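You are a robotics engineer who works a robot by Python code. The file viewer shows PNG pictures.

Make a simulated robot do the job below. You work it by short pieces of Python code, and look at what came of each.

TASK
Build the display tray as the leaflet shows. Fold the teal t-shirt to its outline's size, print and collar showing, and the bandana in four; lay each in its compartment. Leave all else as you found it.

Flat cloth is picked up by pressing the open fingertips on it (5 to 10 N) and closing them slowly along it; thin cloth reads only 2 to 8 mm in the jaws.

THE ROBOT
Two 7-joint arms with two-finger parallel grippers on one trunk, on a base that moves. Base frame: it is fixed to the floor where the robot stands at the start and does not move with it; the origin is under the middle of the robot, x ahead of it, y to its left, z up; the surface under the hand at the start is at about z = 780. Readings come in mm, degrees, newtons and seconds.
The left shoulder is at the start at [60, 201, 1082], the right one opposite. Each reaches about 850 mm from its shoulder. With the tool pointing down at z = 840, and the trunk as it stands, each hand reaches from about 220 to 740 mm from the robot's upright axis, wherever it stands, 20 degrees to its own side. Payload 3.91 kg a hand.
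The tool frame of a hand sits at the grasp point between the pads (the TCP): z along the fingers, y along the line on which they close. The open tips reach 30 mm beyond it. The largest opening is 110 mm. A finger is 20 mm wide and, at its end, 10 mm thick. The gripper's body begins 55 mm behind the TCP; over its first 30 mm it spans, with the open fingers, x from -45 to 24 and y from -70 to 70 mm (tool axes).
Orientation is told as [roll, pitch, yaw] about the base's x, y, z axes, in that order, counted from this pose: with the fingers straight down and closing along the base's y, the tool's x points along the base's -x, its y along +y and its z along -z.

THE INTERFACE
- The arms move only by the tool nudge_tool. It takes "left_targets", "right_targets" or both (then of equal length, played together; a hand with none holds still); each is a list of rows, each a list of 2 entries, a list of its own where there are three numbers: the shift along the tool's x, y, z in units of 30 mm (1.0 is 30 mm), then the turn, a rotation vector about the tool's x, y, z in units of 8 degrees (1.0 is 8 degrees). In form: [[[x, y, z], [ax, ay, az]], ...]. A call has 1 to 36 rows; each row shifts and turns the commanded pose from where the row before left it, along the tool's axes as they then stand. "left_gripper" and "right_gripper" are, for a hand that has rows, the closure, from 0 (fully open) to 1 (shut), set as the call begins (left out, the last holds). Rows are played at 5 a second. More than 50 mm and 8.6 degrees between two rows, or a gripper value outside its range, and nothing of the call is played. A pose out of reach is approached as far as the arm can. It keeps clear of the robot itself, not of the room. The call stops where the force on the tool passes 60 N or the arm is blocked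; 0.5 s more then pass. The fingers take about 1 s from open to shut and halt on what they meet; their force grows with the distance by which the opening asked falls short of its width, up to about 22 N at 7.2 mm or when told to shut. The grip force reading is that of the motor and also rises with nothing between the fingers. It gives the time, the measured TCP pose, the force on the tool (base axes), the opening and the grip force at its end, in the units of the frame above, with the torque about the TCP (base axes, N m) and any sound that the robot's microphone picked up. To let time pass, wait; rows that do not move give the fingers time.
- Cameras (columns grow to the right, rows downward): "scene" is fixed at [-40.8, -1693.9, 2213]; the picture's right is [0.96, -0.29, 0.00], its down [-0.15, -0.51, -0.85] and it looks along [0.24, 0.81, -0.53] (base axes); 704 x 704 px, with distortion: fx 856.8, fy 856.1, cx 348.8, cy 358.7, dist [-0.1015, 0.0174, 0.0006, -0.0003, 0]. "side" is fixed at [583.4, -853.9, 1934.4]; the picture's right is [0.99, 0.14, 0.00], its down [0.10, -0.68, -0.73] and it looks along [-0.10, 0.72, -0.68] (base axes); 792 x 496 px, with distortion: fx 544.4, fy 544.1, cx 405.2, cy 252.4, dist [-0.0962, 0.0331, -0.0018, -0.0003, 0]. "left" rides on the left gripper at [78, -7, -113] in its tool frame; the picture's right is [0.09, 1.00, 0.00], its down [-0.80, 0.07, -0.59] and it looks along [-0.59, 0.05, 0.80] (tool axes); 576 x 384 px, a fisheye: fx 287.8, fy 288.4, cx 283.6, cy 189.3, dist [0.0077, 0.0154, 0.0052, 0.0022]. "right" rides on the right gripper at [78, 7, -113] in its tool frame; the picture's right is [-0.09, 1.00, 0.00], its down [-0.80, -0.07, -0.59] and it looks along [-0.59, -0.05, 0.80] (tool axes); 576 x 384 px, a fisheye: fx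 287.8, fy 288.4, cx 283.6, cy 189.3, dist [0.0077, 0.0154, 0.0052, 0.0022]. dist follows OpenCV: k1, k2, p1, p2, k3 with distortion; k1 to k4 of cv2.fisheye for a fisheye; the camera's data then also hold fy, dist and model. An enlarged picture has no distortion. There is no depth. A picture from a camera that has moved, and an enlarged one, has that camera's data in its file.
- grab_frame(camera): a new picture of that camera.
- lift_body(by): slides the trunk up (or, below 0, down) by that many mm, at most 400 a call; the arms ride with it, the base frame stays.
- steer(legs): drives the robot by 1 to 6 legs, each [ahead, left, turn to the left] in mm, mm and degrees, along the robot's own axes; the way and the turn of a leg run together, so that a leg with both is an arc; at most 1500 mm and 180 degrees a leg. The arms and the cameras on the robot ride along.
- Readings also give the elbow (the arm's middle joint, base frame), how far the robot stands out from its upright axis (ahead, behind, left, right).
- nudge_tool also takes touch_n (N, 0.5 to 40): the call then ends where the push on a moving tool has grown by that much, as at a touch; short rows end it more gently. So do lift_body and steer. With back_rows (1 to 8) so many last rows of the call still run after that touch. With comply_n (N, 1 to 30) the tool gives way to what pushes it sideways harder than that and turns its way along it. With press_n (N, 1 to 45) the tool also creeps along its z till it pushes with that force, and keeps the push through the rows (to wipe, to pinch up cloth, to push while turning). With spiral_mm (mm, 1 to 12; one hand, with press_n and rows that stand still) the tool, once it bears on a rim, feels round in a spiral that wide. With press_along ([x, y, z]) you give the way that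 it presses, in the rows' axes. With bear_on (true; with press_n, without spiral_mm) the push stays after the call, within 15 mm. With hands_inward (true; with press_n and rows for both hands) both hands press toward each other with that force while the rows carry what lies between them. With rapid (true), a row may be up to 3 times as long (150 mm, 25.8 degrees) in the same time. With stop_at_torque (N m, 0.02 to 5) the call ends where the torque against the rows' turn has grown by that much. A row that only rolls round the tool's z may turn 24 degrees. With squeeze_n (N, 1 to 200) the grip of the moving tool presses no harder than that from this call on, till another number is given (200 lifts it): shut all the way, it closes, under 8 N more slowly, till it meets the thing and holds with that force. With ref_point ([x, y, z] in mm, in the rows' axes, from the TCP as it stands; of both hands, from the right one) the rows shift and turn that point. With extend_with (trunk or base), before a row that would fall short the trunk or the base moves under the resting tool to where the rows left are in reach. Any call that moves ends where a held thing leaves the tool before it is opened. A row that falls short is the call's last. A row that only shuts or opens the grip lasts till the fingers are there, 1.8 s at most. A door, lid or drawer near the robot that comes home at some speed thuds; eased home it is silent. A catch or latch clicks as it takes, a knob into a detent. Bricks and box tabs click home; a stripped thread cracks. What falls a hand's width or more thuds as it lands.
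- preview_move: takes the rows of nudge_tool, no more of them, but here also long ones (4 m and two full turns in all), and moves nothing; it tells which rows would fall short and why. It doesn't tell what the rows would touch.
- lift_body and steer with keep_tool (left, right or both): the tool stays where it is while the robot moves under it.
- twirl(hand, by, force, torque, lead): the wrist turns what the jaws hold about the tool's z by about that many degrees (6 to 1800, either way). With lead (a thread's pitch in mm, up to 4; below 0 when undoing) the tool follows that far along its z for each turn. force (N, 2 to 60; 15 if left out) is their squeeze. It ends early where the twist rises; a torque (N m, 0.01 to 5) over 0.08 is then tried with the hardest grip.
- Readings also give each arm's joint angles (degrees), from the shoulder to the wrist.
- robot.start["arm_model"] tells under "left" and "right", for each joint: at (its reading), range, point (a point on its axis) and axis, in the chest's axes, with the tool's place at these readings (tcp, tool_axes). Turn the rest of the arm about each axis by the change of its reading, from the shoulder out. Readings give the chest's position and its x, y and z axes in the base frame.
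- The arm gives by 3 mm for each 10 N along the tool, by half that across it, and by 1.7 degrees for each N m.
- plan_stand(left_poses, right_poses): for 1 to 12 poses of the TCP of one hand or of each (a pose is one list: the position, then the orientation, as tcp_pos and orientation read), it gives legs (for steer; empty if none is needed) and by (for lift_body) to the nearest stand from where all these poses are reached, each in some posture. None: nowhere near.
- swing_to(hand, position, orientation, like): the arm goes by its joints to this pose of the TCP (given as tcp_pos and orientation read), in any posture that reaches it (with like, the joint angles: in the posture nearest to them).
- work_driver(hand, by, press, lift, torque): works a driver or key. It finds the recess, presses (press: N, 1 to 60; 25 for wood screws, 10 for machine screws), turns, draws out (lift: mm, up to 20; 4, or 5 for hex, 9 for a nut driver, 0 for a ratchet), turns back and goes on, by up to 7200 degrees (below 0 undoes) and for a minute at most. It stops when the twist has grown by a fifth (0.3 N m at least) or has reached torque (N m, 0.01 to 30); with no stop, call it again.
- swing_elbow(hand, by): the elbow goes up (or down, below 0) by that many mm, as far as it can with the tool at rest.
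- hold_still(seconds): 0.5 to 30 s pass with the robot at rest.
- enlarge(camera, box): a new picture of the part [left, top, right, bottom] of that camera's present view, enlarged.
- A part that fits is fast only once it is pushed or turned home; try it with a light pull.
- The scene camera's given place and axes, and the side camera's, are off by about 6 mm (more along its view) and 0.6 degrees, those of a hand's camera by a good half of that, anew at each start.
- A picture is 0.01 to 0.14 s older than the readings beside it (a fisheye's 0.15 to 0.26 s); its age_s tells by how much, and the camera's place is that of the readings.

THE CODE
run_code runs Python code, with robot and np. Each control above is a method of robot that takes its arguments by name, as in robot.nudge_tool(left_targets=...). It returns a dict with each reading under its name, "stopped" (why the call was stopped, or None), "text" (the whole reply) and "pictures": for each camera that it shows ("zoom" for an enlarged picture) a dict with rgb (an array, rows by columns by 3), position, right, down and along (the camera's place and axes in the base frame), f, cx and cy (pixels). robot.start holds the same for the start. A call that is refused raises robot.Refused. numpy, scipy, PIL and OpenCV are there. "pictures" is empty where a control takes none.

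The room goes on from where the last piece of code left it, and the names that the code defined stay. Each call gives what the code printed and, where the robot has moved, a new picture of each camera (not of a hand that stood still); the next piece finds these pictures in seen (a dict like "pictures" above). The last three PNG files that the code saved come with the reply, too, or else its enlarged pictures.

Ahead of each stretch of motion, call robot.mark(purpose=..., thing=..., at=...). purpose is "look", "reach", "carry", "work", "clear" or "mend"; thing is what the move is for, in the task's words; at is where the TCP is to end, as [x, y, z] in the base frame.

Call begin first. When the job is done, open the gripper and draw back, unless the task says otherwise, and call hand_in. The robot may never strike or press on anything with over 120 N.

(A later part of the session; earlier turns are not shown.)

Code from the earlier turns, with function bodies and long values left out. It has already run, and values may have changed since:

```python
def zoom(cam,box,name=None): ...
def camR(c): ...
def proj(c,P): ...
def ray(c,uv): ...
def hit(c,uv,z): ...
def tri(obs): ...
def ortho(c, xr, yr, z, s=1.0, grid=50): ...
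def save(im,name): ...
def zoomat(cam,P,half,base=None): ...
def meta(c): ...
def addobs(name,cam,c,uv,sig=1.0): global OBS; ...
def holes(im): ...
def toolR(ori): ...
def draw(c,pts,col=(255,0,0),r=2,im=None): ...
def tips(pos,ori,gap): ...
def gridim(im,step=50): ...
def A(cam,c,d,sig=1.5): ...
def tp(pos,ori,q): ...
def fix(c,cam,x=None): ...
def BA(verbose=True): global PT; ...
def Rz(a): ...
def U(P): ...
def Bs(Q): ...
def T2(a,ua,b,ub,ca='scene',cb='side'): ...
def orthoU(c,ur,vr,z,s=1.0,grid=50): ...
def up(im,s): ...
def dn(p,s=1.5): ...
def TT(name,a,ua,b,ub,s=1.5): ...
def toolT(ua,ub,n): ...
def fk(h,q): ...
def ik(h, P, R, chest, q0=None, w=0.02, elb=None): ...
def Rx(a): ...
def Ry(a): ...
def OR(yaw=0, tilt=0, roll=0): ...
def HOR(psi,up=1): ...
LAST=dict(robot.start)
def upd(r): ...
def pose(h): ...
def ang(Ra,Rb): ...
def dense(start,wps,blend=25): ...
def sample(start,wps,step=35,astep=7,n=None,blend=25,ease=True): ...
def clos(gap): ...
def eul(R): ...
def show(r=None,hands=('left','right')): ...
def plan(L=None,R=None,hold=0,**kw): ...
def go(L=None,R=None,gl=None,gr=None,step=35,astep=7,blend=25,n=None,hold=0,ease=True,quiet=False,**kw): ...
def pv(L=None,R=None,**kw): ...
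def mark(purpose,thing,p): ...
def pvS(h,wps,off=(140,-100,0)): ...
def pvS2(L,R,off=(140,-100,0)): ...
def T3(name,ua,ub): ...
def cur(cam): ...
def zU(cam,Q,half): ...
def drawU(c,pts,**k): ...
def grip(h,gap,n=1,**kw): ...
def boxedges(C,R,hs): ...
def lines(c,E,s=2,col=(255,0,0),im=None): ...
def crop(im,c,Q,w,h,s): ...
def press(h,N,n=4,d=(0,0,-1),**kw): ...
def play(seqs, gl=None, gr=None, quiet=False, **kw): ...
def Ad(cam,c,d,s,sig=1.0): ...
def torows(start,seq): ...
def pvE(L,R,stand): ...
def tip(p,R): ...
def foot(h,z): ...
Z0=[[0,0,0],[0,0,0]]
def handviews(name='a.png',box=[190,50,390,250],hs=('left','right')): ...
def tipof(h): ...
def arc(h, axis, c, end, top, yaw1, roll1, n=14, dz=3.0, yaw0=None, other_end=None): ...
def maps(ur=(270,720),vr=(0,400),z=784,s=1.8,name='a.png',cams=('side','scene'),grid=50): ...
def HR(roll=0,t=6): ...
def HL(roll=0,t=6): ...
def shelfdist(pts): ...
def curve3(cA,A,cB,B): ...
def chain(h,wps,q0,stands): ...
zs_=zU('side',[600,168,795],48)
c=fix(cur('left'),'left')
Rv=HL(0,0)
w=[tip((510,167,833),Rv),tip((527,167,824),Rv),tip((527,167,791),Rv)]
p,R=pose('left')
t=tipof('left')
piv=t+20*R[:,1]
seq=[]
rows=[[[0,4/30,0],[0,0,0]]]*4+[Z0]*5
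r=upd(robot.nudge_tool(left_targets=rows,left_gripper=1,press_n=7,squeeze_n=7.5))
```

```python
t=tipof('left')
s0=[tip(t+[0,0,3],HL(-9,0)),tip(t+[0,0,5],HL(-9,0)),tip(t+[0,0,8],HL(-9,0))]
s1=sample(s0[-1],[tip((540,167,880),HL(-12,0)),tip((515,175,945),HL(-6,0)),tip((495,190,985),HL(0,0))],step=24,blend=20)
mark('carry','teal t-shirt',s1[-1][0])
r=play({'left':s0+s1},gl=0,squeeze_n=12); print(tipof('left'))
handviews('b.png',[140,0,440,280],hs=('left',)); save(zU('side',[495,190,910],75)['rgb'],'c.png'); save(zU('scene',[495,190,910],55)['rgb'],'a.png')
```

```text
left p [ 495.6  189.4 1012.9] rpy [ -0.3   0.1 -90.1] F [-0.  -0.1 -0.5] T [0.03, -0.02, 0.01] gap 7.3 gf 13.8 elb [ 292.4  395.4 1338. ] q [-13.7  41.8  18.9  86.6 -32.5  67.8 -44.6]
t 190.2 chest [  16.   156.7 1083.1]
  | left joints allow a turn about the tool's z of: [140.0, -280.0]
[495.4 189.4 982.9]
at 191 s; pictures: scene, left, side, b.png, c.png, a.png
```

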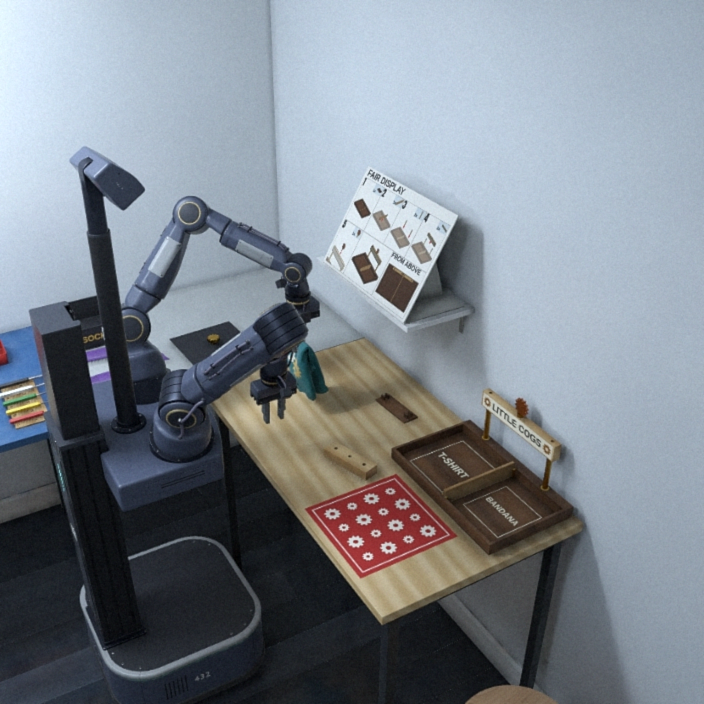

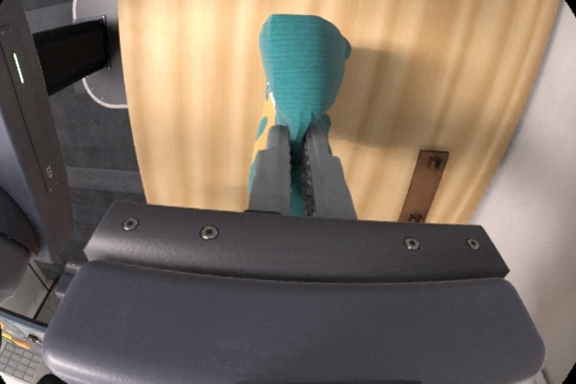

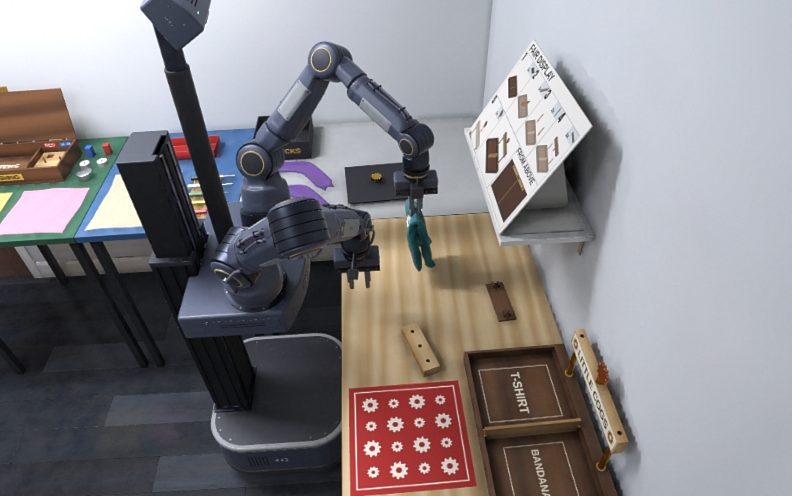

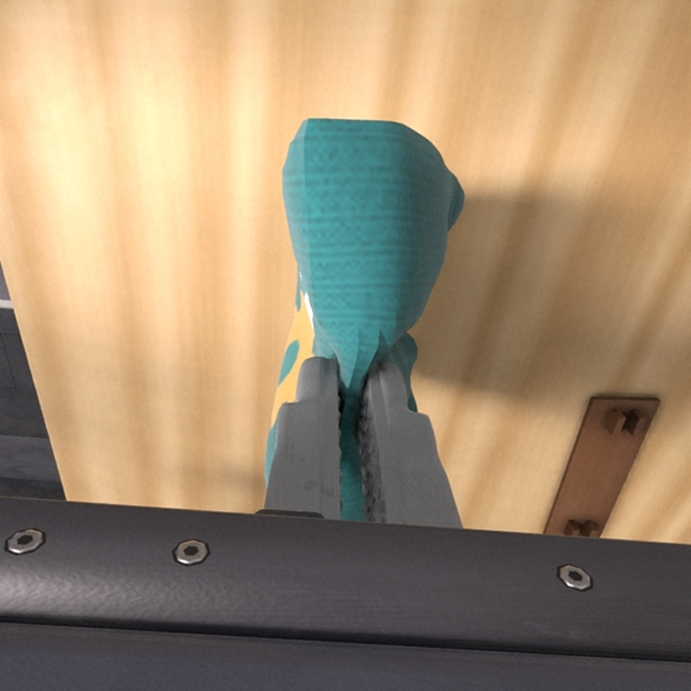

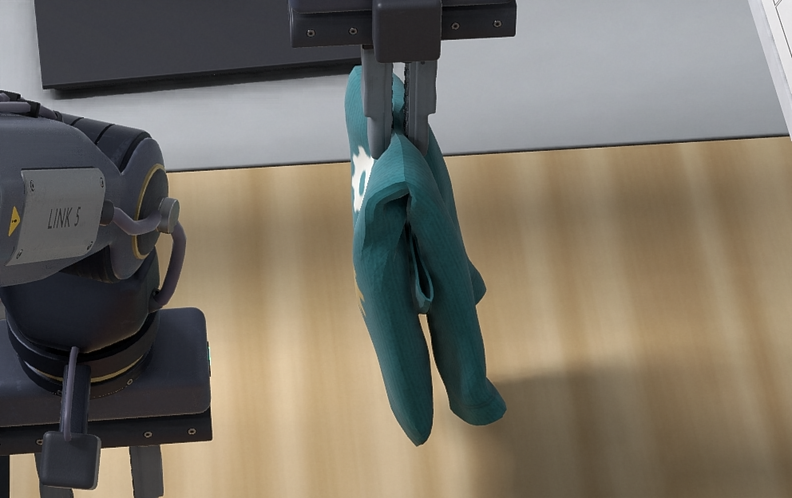

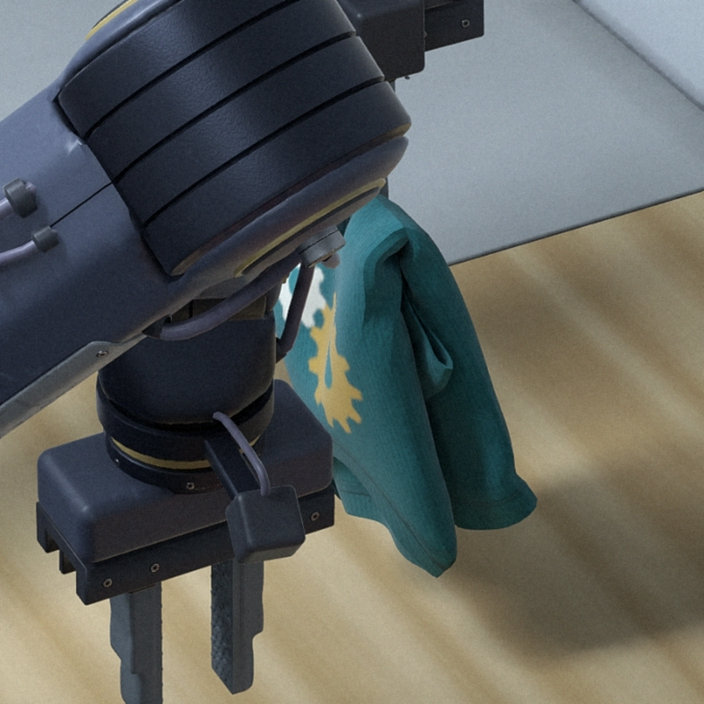

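```python
zs_=zU('side',[495,190,910],75); zc_=zU('scene',[495,190,910],55); cs=fix(zs_,'side'); cc=fix(zc_,'scene')
for nm,obs in dict(shoulderR=[(cs,(418,445)),(cc,(438,576))],hemR=[(cs,(505,408)),(cc,(537,500))],foldR=[(cs,(408,186)),(cc,(408,234))]).items():
    P,e=tri(obs); print(nm,U(P).round(1),e.round(1))
c=fix(cur('scene'),'scene')
for z in(0,300,450,700): print(z,[U(hit(c,uv,z)).round() for uv in((470,700),(512,687),(555,700))])
print(LAST['robot x, y, heading'],LAST['stands out'])
S2=(-60,-348)
W=[tip((419,-316,985),OR(-90,0,0)),tip((500,-290,1005),OR(-45,0,0)),tip((560,-280,1005),OR(0,0,0)),tip((620,-270,1005),OR(45,10,-10)),tip((700,-268,1000),OR(90,0,-30)),tip((765,-268,960),OR(90,0,-45)),tip((650,-268,805),OR(90,0,-38))]
print(W[-1][1][:,2])
chain('left',W,LAST['left_joint angles'],[S2]*7)
```

```text
shoulderR [501.3 125.  826.2] [0.2 0.2]
hemR [547.  117.6 856.3] [0.6 0.6]
foldR [495.7 135.3 999.8] [0.3 0.3]
0 [array([ 711., -445.,    0.]), array([ 849., -474.,    0.]), array([ 931., -578.,    0.])]
300 [array([ 558., -607.,  300.]), array([ 678., -632.,  300.]), array([ 748., -722.,  300.])]
450 [array([ 482., -688.,  450.]), array([ 592., -711.,  450.]), array([ 657., -794.,  450.])]
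700 [array([ 354., -823.,  700.]), array([ 449., -843.,  700.]), array([ 505., -914.,  700.])]
[-22.3, 152.9, 13.1] [540.0, 290.0, 310.0, 460.0]
[ 0.6 -0.  -0.8]
[ 419. -316. 1015.] err 0.0 [-14.  42.  19.  86. -32.  68. -45.] elb [ 216. -110. 1338.] wr [ 419. -316. 1220.] shelf 312
[ 500. -290. 1035.] err 0.0 [-15.  48.  10.  66. -27.  76. -14.] elb [ 241. -133. 1316.] wr [ 500. -290. 1240.] shelf 236
[ 560. -280. 1035.] err 0.0 [-17.  58.   2.  46. -21.  83.  22.] elb [ 273. -164. 1278.] wr [ 560. -280. 1240.] shelf 195
[ 613. -270. 1034.] err 0.0 [-19.  58.  -8.  46. -18.  68.  65.] elb [ 269. -176. 1282.] wr [ 563. -270. 1233.] shelf 185
[ 685. -268. 1026.] err 0.0 [-21.  64. -17.  41. -12.  51. 107.] elb [ 283. -198. 1257.] wr [ 583. -268. 1204.] shelf 174
[ 744. -268.  981.] err 0.0 [-19.  73. -21.  38. -15.  31. 111.] elb [ 304. -210. 1211.] wr [ 599. -268. 1126.] shelf 168
[ 632. -268.  829.] err 0.0 [-26.  75. -31.  71. -11.   6. 119.] elb [ 290. -251. 1216.] wr [ 505. -268.  990.] shelf 253
at 191 s; pictures: 429_zoom.png, 431_zoom.png
```

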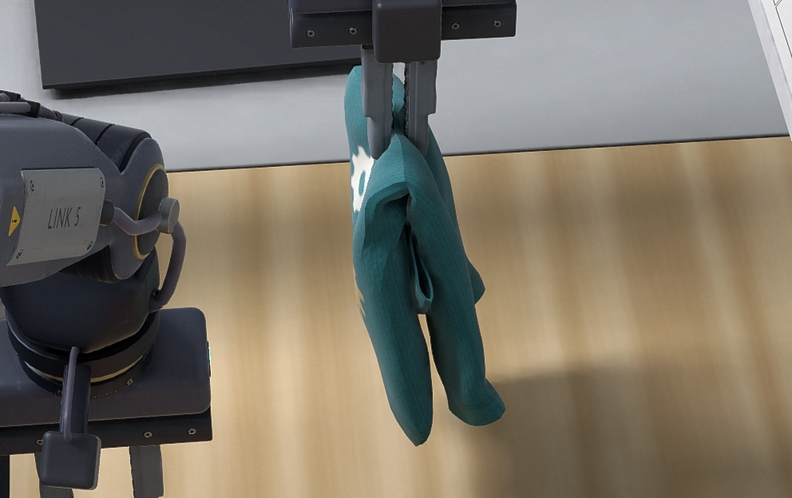

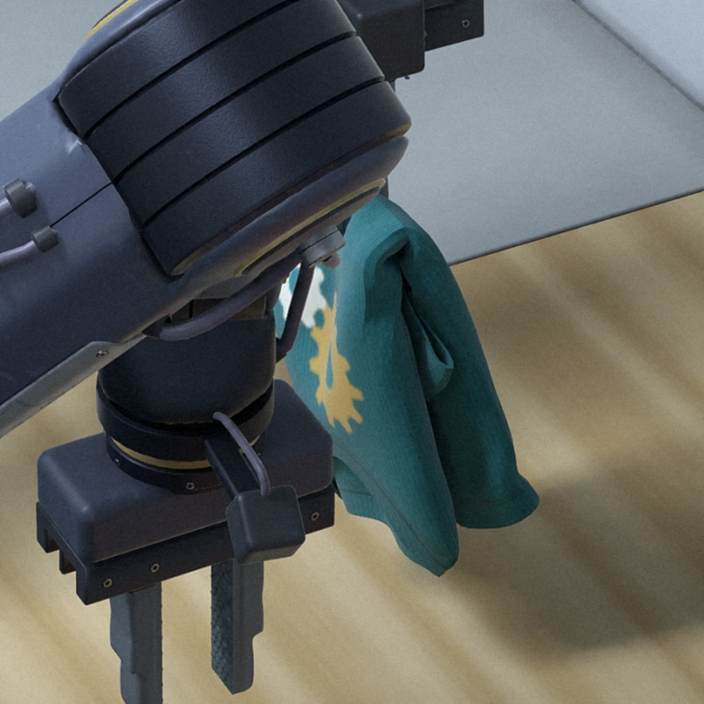

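```python
mark('carry','teal t-shirt',pose('left')[0]+[-76,-505,0])
r=upd(robot.steer(legs=[[-76,-505,0]])); show(r,['left','right']); print(r['robot x, y, heading'], tipof('left'), tipof('right'))
save(zU('side',tipof('left')-[0,0,70],90)['rgb'],'c.png')
maps((260,620),(-530,-170),781,2.2,'a.png')
```

```text
left p [ 424.2 -306.8 1012.5] rpy [ -0.3   0.1 -89.5] F [ 0.4  0.  -0.6] T [0.03, 0.04, 0.01] gap 7.3 gf 13.7 elb [ 218.3 -103.8 1338. ] q [-13.7  41.8  18.8  86.6 -32.6  67.7 -44.6]
right p [ 264.7 -470.6  914.3] rpy [-0.4 -6.  90.7] F [-0.2 -0.5  0.3] T [0.06, -0.04, 0.01] gap 30.2 gf 0.1 elb [ 179.7 -724.  1312. ] q [ 27.8  35.2  48.3 132.2 -61.3  46.1 -21.5]
t 194.3 chest [ -55.3 -345.  1083.1]
[19.9, -349.6, 13.7] [ 424.  -306.7  982.5] [ 264.9 -467.5  884.5]
at 195 s; pictures: scene, right, left, side, c.png, a.png
```

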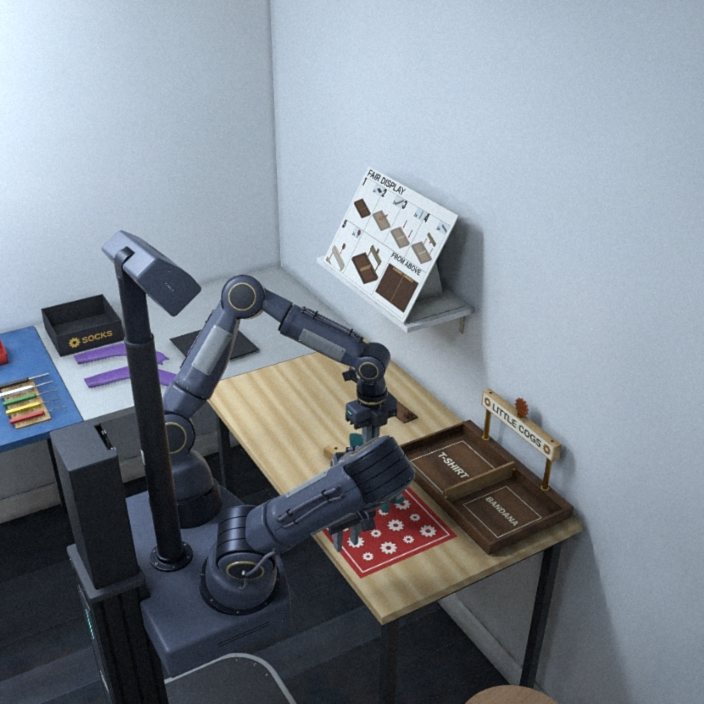

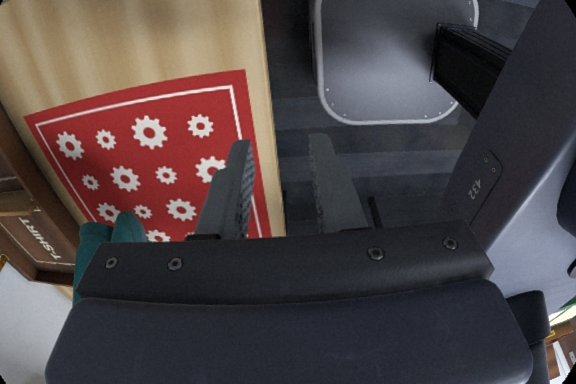

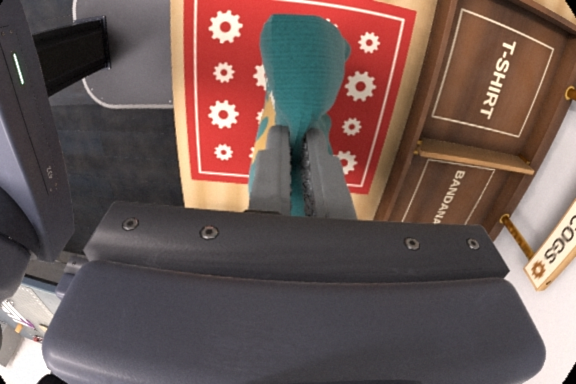

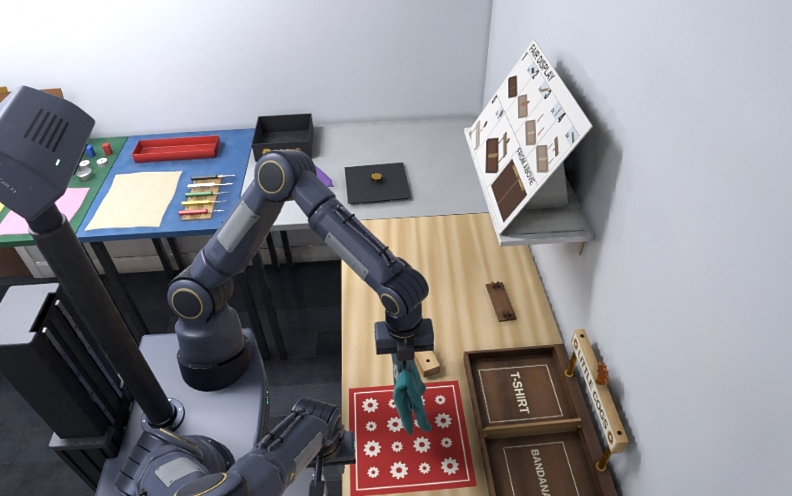

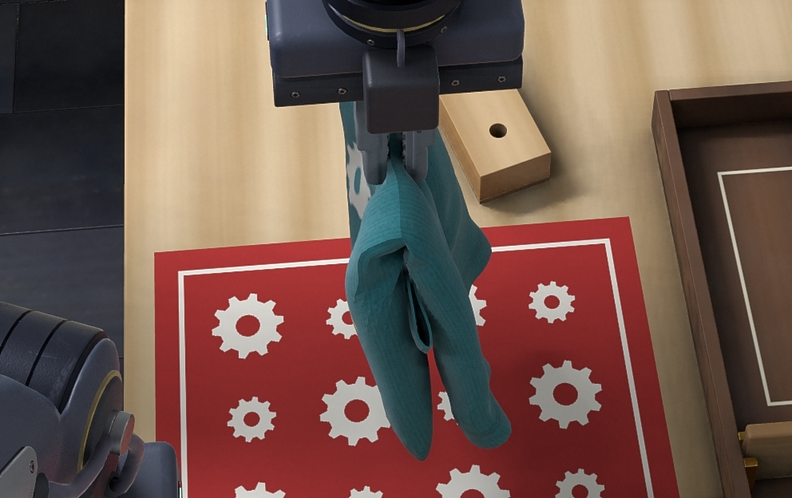

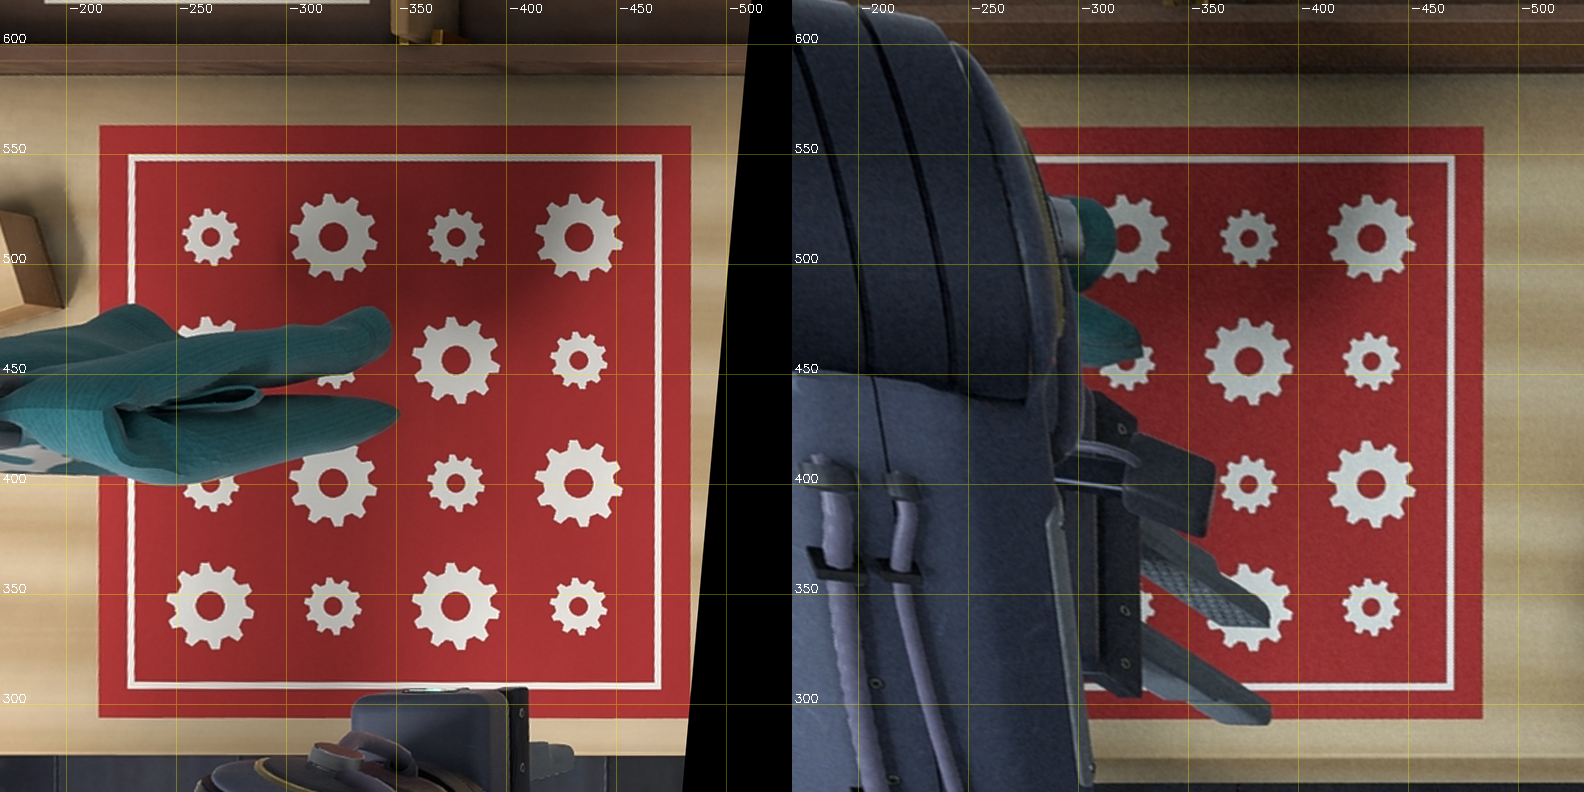

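```python
zl=zoom('left',[410,0,576,170]); c=fix(zl,'left')
a=orthoU(c,(570,860),(-420,-130),787.6,2.2,50)
b=orthoU(fix(zU('side',[715,-275,790],80),'side'),(570,860),(-420,-130),787.6,2.2,50)
save(np.hstack([a,b]),'a.png')
ch=U(LAST['chest position']); chR=Rz(LAST['robot x, y, heading'][2]-13.0)
Wt=[tip((470,-295,1005),OR(-55,0,0)),tip((540,-280,1010),OR(0,0,0)),tip((610,-271,1008),OR(55,0,0)),tip((670,-268,1000),OR(90,0,-15)),tip((730,-268,975),OR(90,0,-38))]
pv(L=Wt,step=30,astep=7.5,blend=40)
```

```text
29 rows: every row is in reach
at 195 s; pictures: scene, side, a.png
```

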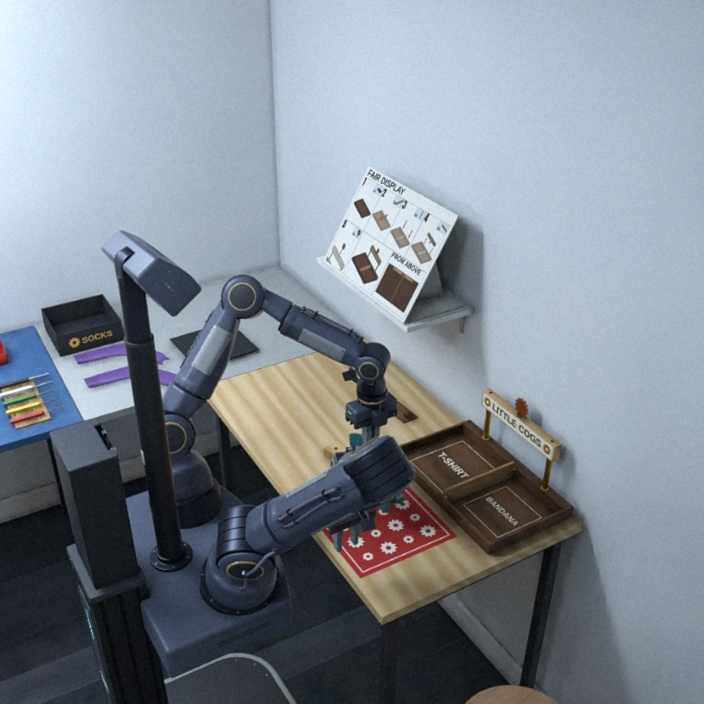

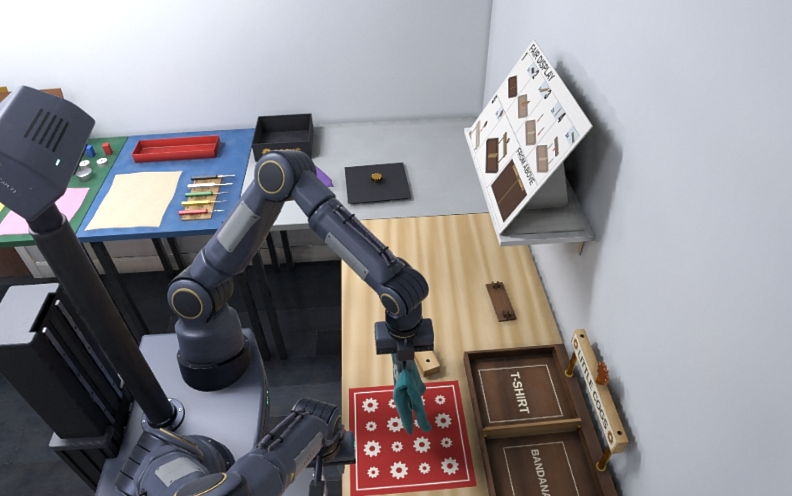

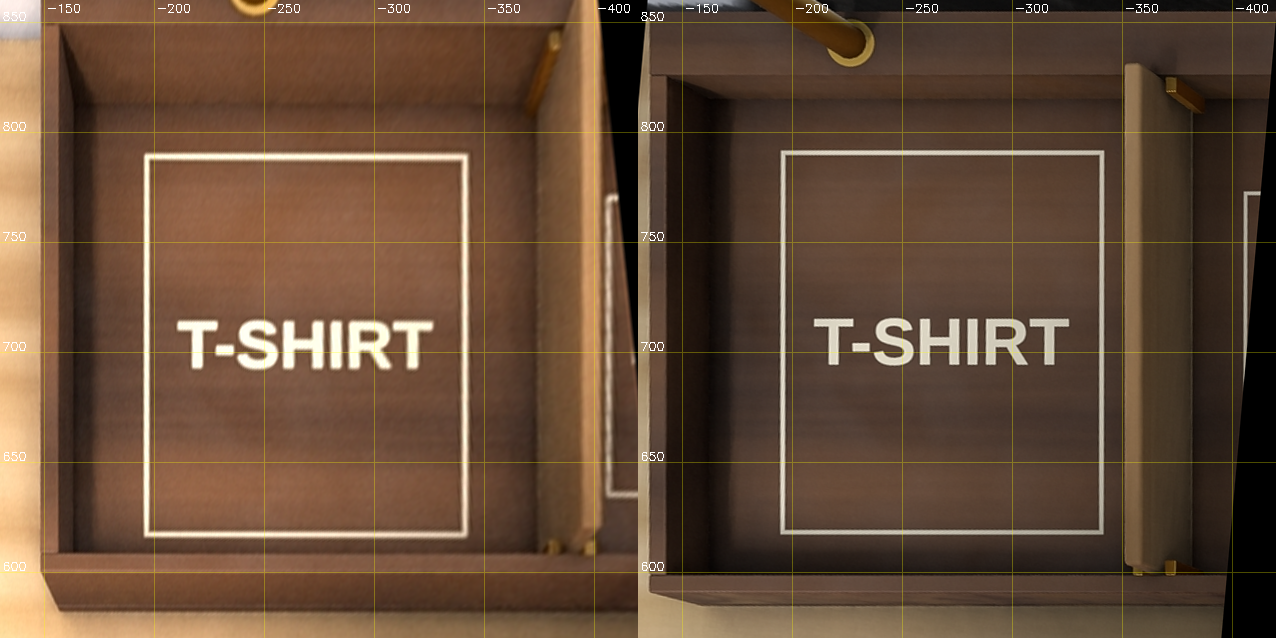

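```python
mark('carry','teal t-shirt',Wt[-1][0])
r=go(L=Wt,step=30,astep=7.5,blend=40); print(tipof('left'))
zs_=zU('side',[750,-268,890],95); zc_=zU('scene',[750,-268,890],65)
save(zs_['rgb'],'a.png'); save(zc_['rgb'],'b.png')
```

```text
left p [ 711.2 -268.7  999.7] rpy [-38.   -0.1  90.1] F [ 1.5  0.5 -0.8] T [-0.05, 0.15, -0.04] gap 5.9 gf 11.0 elb [ 288.9 -202.2 1248. ] q [-21.8  66.9 -19.9  44.9 -14.4  37.5 110.4]
t 202.4 chest [ -54.9 -345.9 1083.1]
  | left joints allow a turn about the tool's z of: [300.0, -80.0]
[ 729.7 -268.6  976.1]
at 203 s; pictures: scene, left, side, a.png, b.png
```

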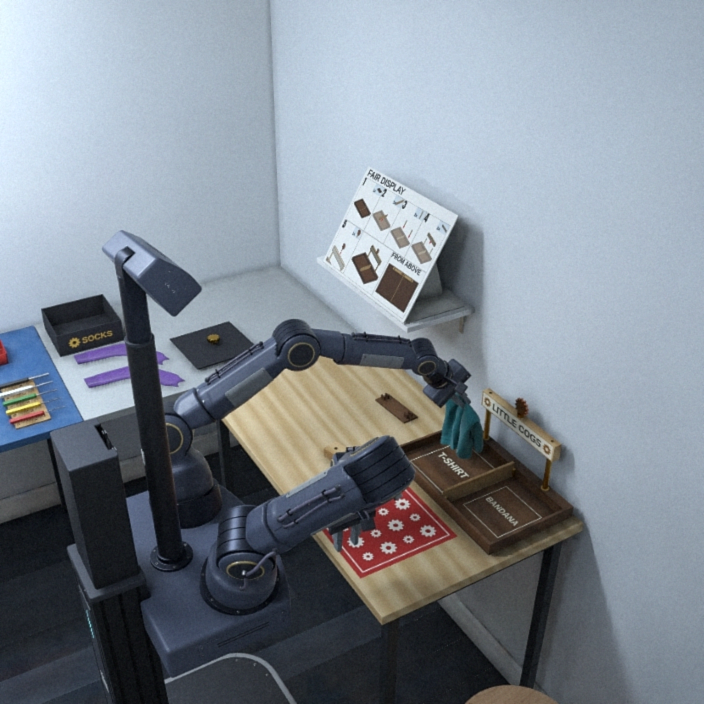

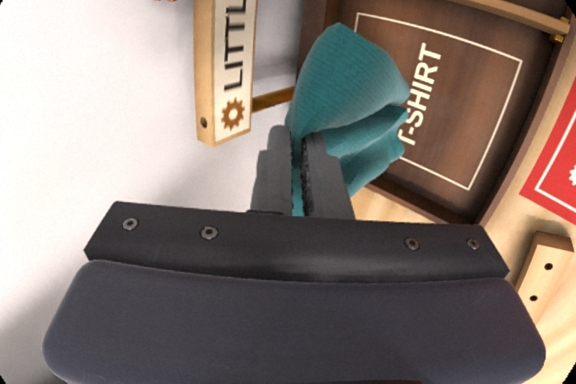

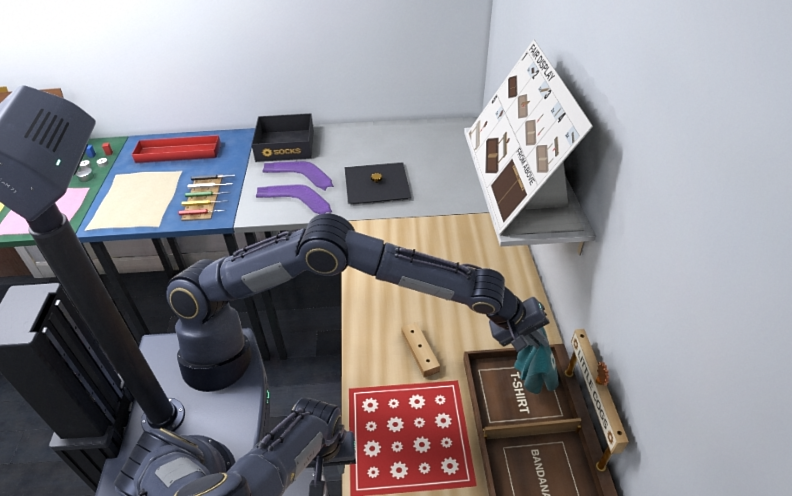

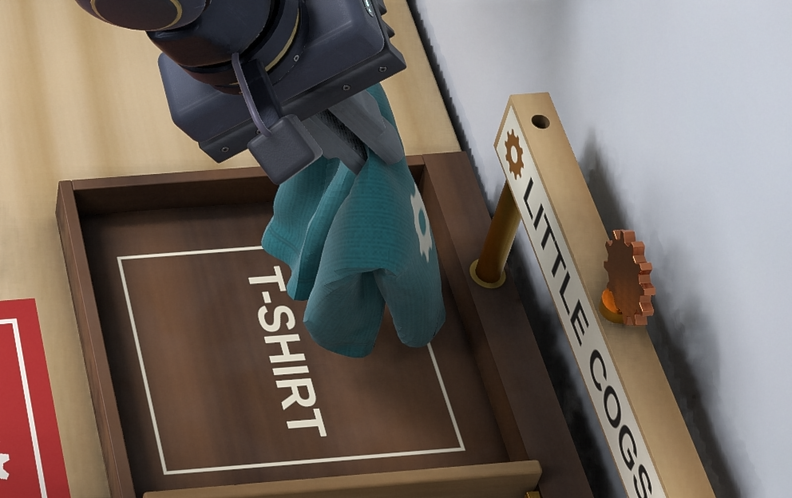

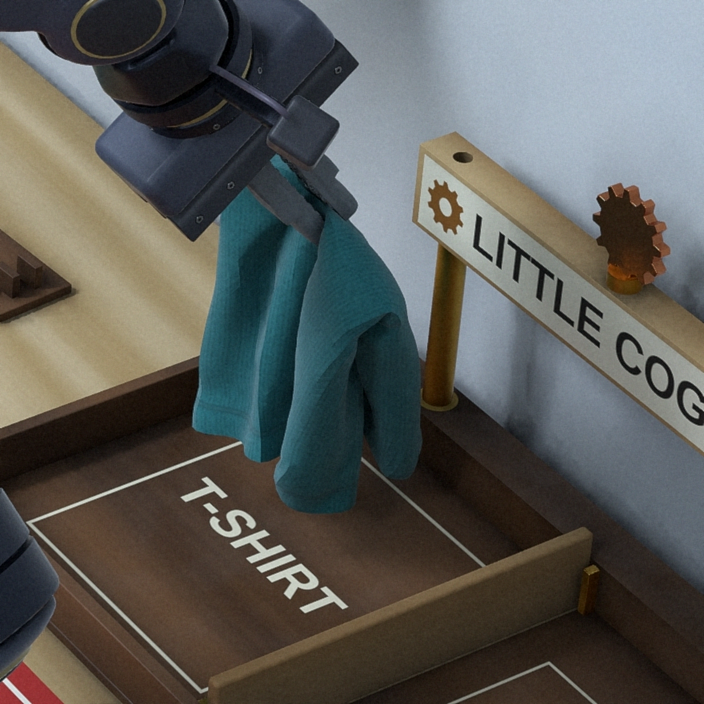

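```python
cs=fix(zs_,'side'); cc=fix(zc_,'scene')
for nm,obs in dict(hemL=[(cs,(262,243)),(cc,(193,426))],pleat=[(cs,(295,298)),(cc,(256,461))],hemR=[(cs,(345,357)),(cc,(312,513))],hemR2=[(cs,(305,322)),(cc,(274,480))],hemR3=[(cs,(372,352)),(cc,(352,505))],shoulderR=[(cs,(420,347)),(cc,(400,479))],foldR=[(cs,(388,266)),(cc,(397,314))],bulge=[(cs,(443,300)),(cc,(421,420))]).items():
    P,e=tri(obs); print(nm,U(P).round(1),e.round(1))
save(zoom('left',[250,0,450,220])['rgb'],'a.png'); save(zoom('right',[0,100,160,300])['rgb'],'b.png')
```

```text
hemL [ 694.4 -223.9  835.6] [0.9 0.9]
pleat [ 704.2 -263.   836.5] [1.4 1.4]
hemR [ 731.4 -281.2  804.2] [5.1 5.1]
hemR2 [ 707.  -275.7  831.9] [2.3 2.3]
hemR3 [ 749.2 -283.9  806. ] [1.4 1.4]
shoulderR [ 774.8 -287.9  814.6] [1.7 1.7]
foldR [ 720.1 -331.6  963.7] [1.5 1.5]
bulge [ 789.4 -277.   839.7] [1.7 1.7]
at 207 s; pictures: a.png, b.png
```

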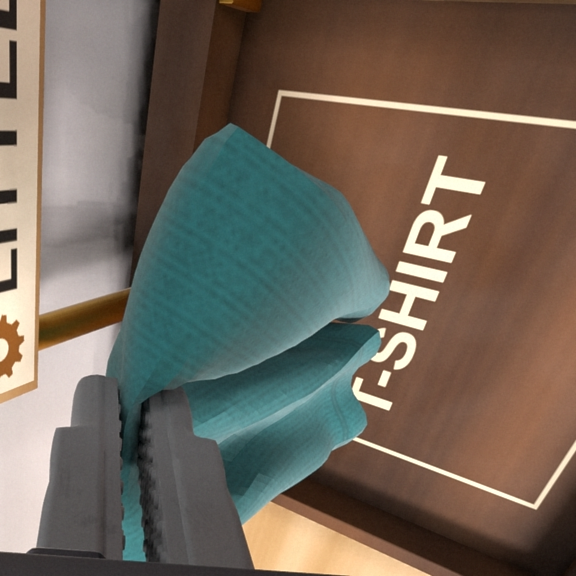

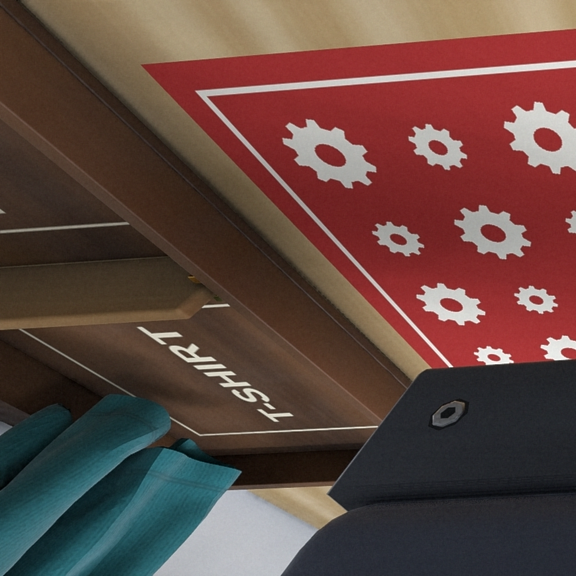

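```python
vT=-268.5
Wl=[tip((764,vT,970),OR(90,0,-41)),tip((770,vT,930),OR(90,0,-41)),tip((730,vT,926),OR(90,0,-41)),tip((680,vT,913),OR(90,0,-43)),tip((640,vT,888),OR(90,0,-46)),tip((610,vT,856),OR(90,0,-49)),tip((592,vT,838),OR(90,0,-50))]
pv(L=Wl,step=20,blend=10)
mark('carry','teal t-shirt',Wl[-1][0])
r=go(L=Wl,step=20,blend=10); print(tipof('left'))
maps((560,850),(-400,-140),795,2.3,'a.png')
save(zU('side',[680,-268,810],75)['rgb'],'b.png'); save(zU('scene',[680,-268,810],55)['rgb'],'c.png')
```

```text
16 rows: every row is in reach
left p [ 568.5 -267.3  857.4] rpy [-50.1   0.3  90. ] F [ 2.1  0.5 -1. ] T [-0.04, 0.09, -0.05] gap 5.9 gf 10.3 elb [ 231.4 -335.7 1237. ] q [-45.9  76.8 -48.2  95.5  -7.4 -19.4 133.6]
t 215.2 chest [ -55.3 -346.2 1082.7]
  | left joints allow a turn about the tool's z of: [360.0, -210.0]
[ 591.5 -267.4  838.2]
at 217 s; pictures: scene, left, side, a.png, b.png, c.png
```

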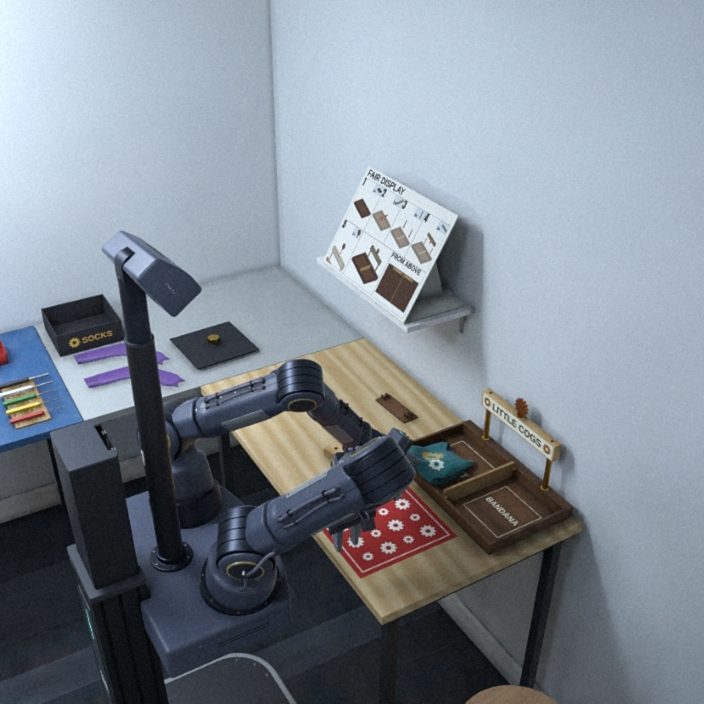

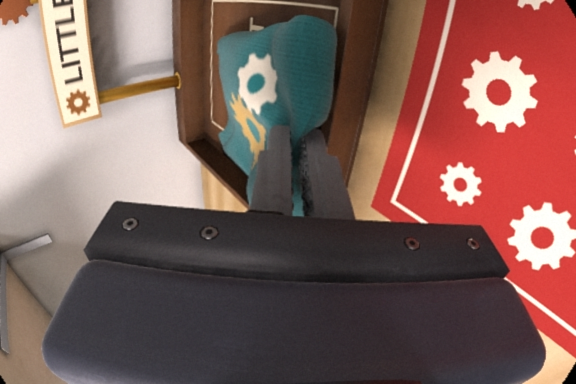

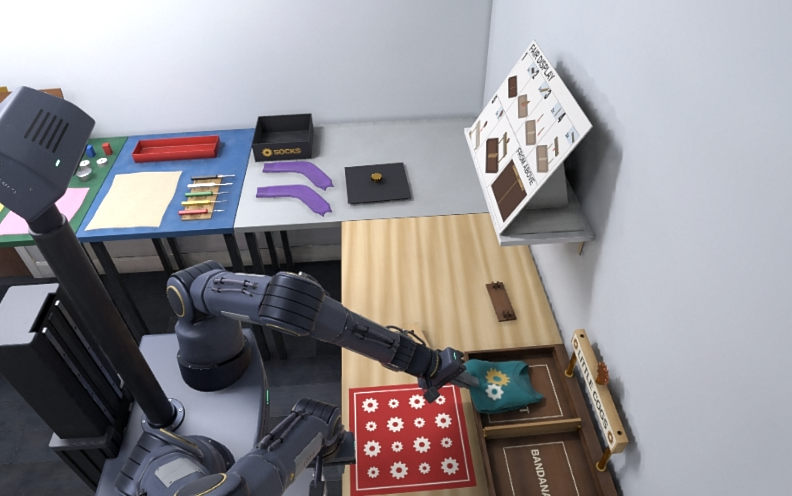

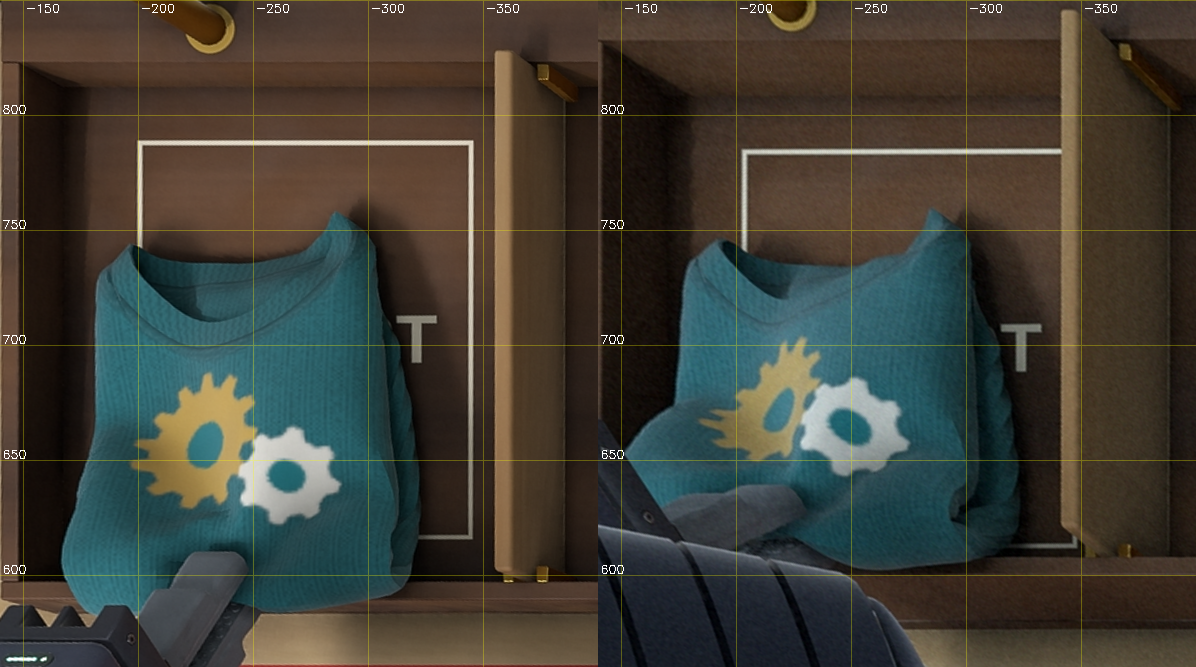

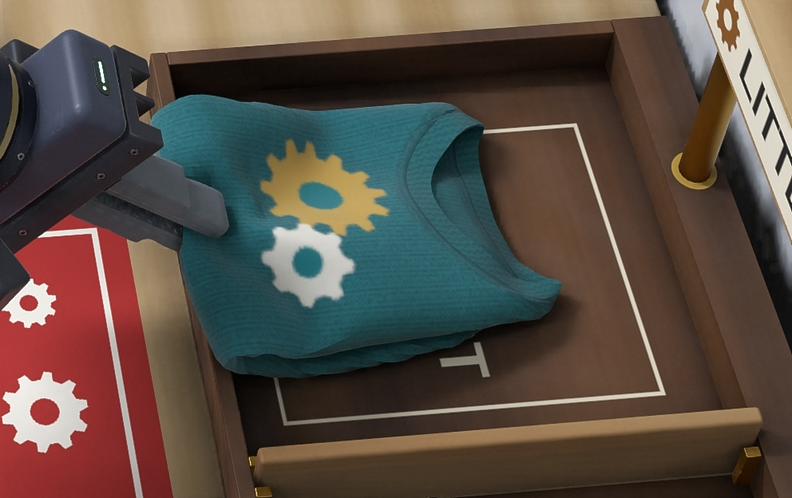

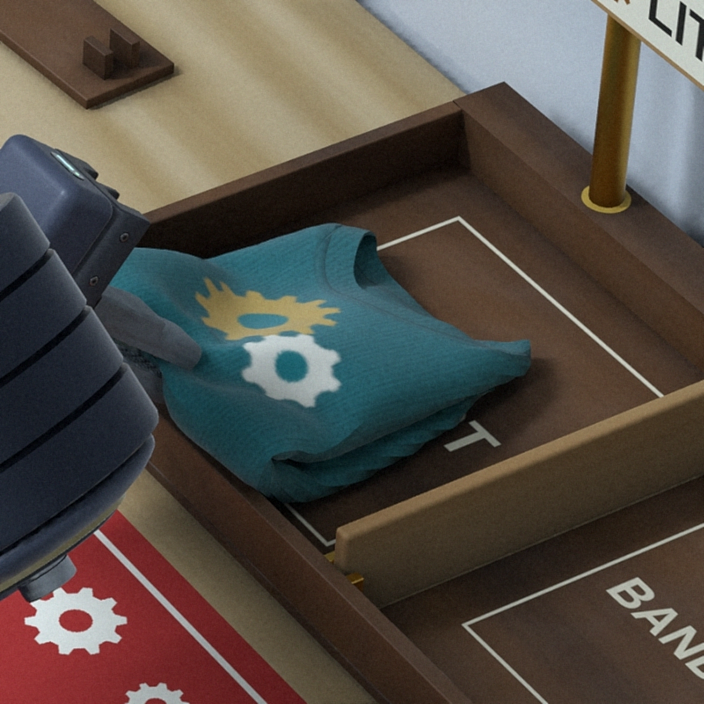

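```python
zs_=zU('side',[680,-268,810],75); zc_=zU('scene',[680,-268,810],55); cs=fix(zs_,'side'); cc=fix(zc_,'scene')
for nm,obs in dict(tipR=[(cs,(561,282)),(cc,(528,341))],tipL=[(cs,(483,127)),(cc,(375,235))],white=[(cs,(307,262)),(cc,(292,365))],yellow=[(cs,(319,195)),(cc,(262,321))],foldR=[(cs,(224,360)),(cc,(272,462))],shL=[(cs,(450,103)),(cc,(335,224))],hemR=[(cs,(478,332)),(cc,(466,408))]).items():
    P,e=tri(obs); print(nm,U(P).round(1),e.round(1))
zl=zoom('left',[190,0,370,200]); save(zl['rgb'],'a.png')
```

```text
tipR [ 757.8 -286.3  796.3] [0.3 0.3]
tipL [ 741.6 -201.7  800.8] [0.2 0.2]
white [ 633.5 -290.   836.7] [0.2 0.2]
yellow [ 649.5 -247.4  823.3] [0.3 0.3]
foldR [ 586.7 -340.2  843.7] [1.5 1.5]
shL [ 728.3 -189.8  804.3] [0.6 0.6]
hemR [ 714.2 -304.3  791. ] [0.8 0.8]
at 222 s; pictures: a.png
```

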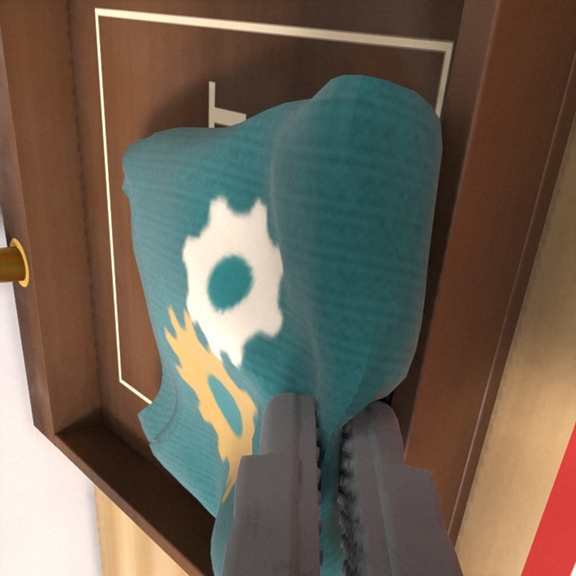

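```python
Wp=[tip((608,-264,831),OR(82,0,-49)),tip((620,-265,824),OR(77,0,-45)),tip((629,-267,817),OR(76,0,-40))]
pv(L=Wp,step=9,astep=3,blend=6)
mark('carry','teal t-shirt',Wp[-1][0])
r=go(L=Wp,step=9,astep=3,blend=6,touch_n=5); print(tipof('left'))
maps((560,850),(-400,-140),800,2.3,'a.png')
zs_=zU('side',[690,-268,810],70); zc_=zU('scene',[690,-268,810],52); save(zs_['rgb'],'b.png'); save(zc_['rgb'],'c.png')
```

```text
8 rows: every row is in reach
left p [ 610.4 -262.5  839.4] rpy [-40.2  -0.4  75.9] F [0.8 0.3 0.4] T [-0.05, 0.1, -0.02] gap 5.9 gf 10.7 elb [ 292.  -197.8 1244. ] q [-20.7  67.1 -21.8  80.9 -41.   -3.6 128.1]
t 227.1 chest [ -55.1 -345.9 1082.7]
  | left joints allow a turn about the tool's z of: [310.0, -230.0]
[ 629.2 -267.1  816.5]
at 228 s; pictures: scene, left, side, a.png, b.png, c.png
```

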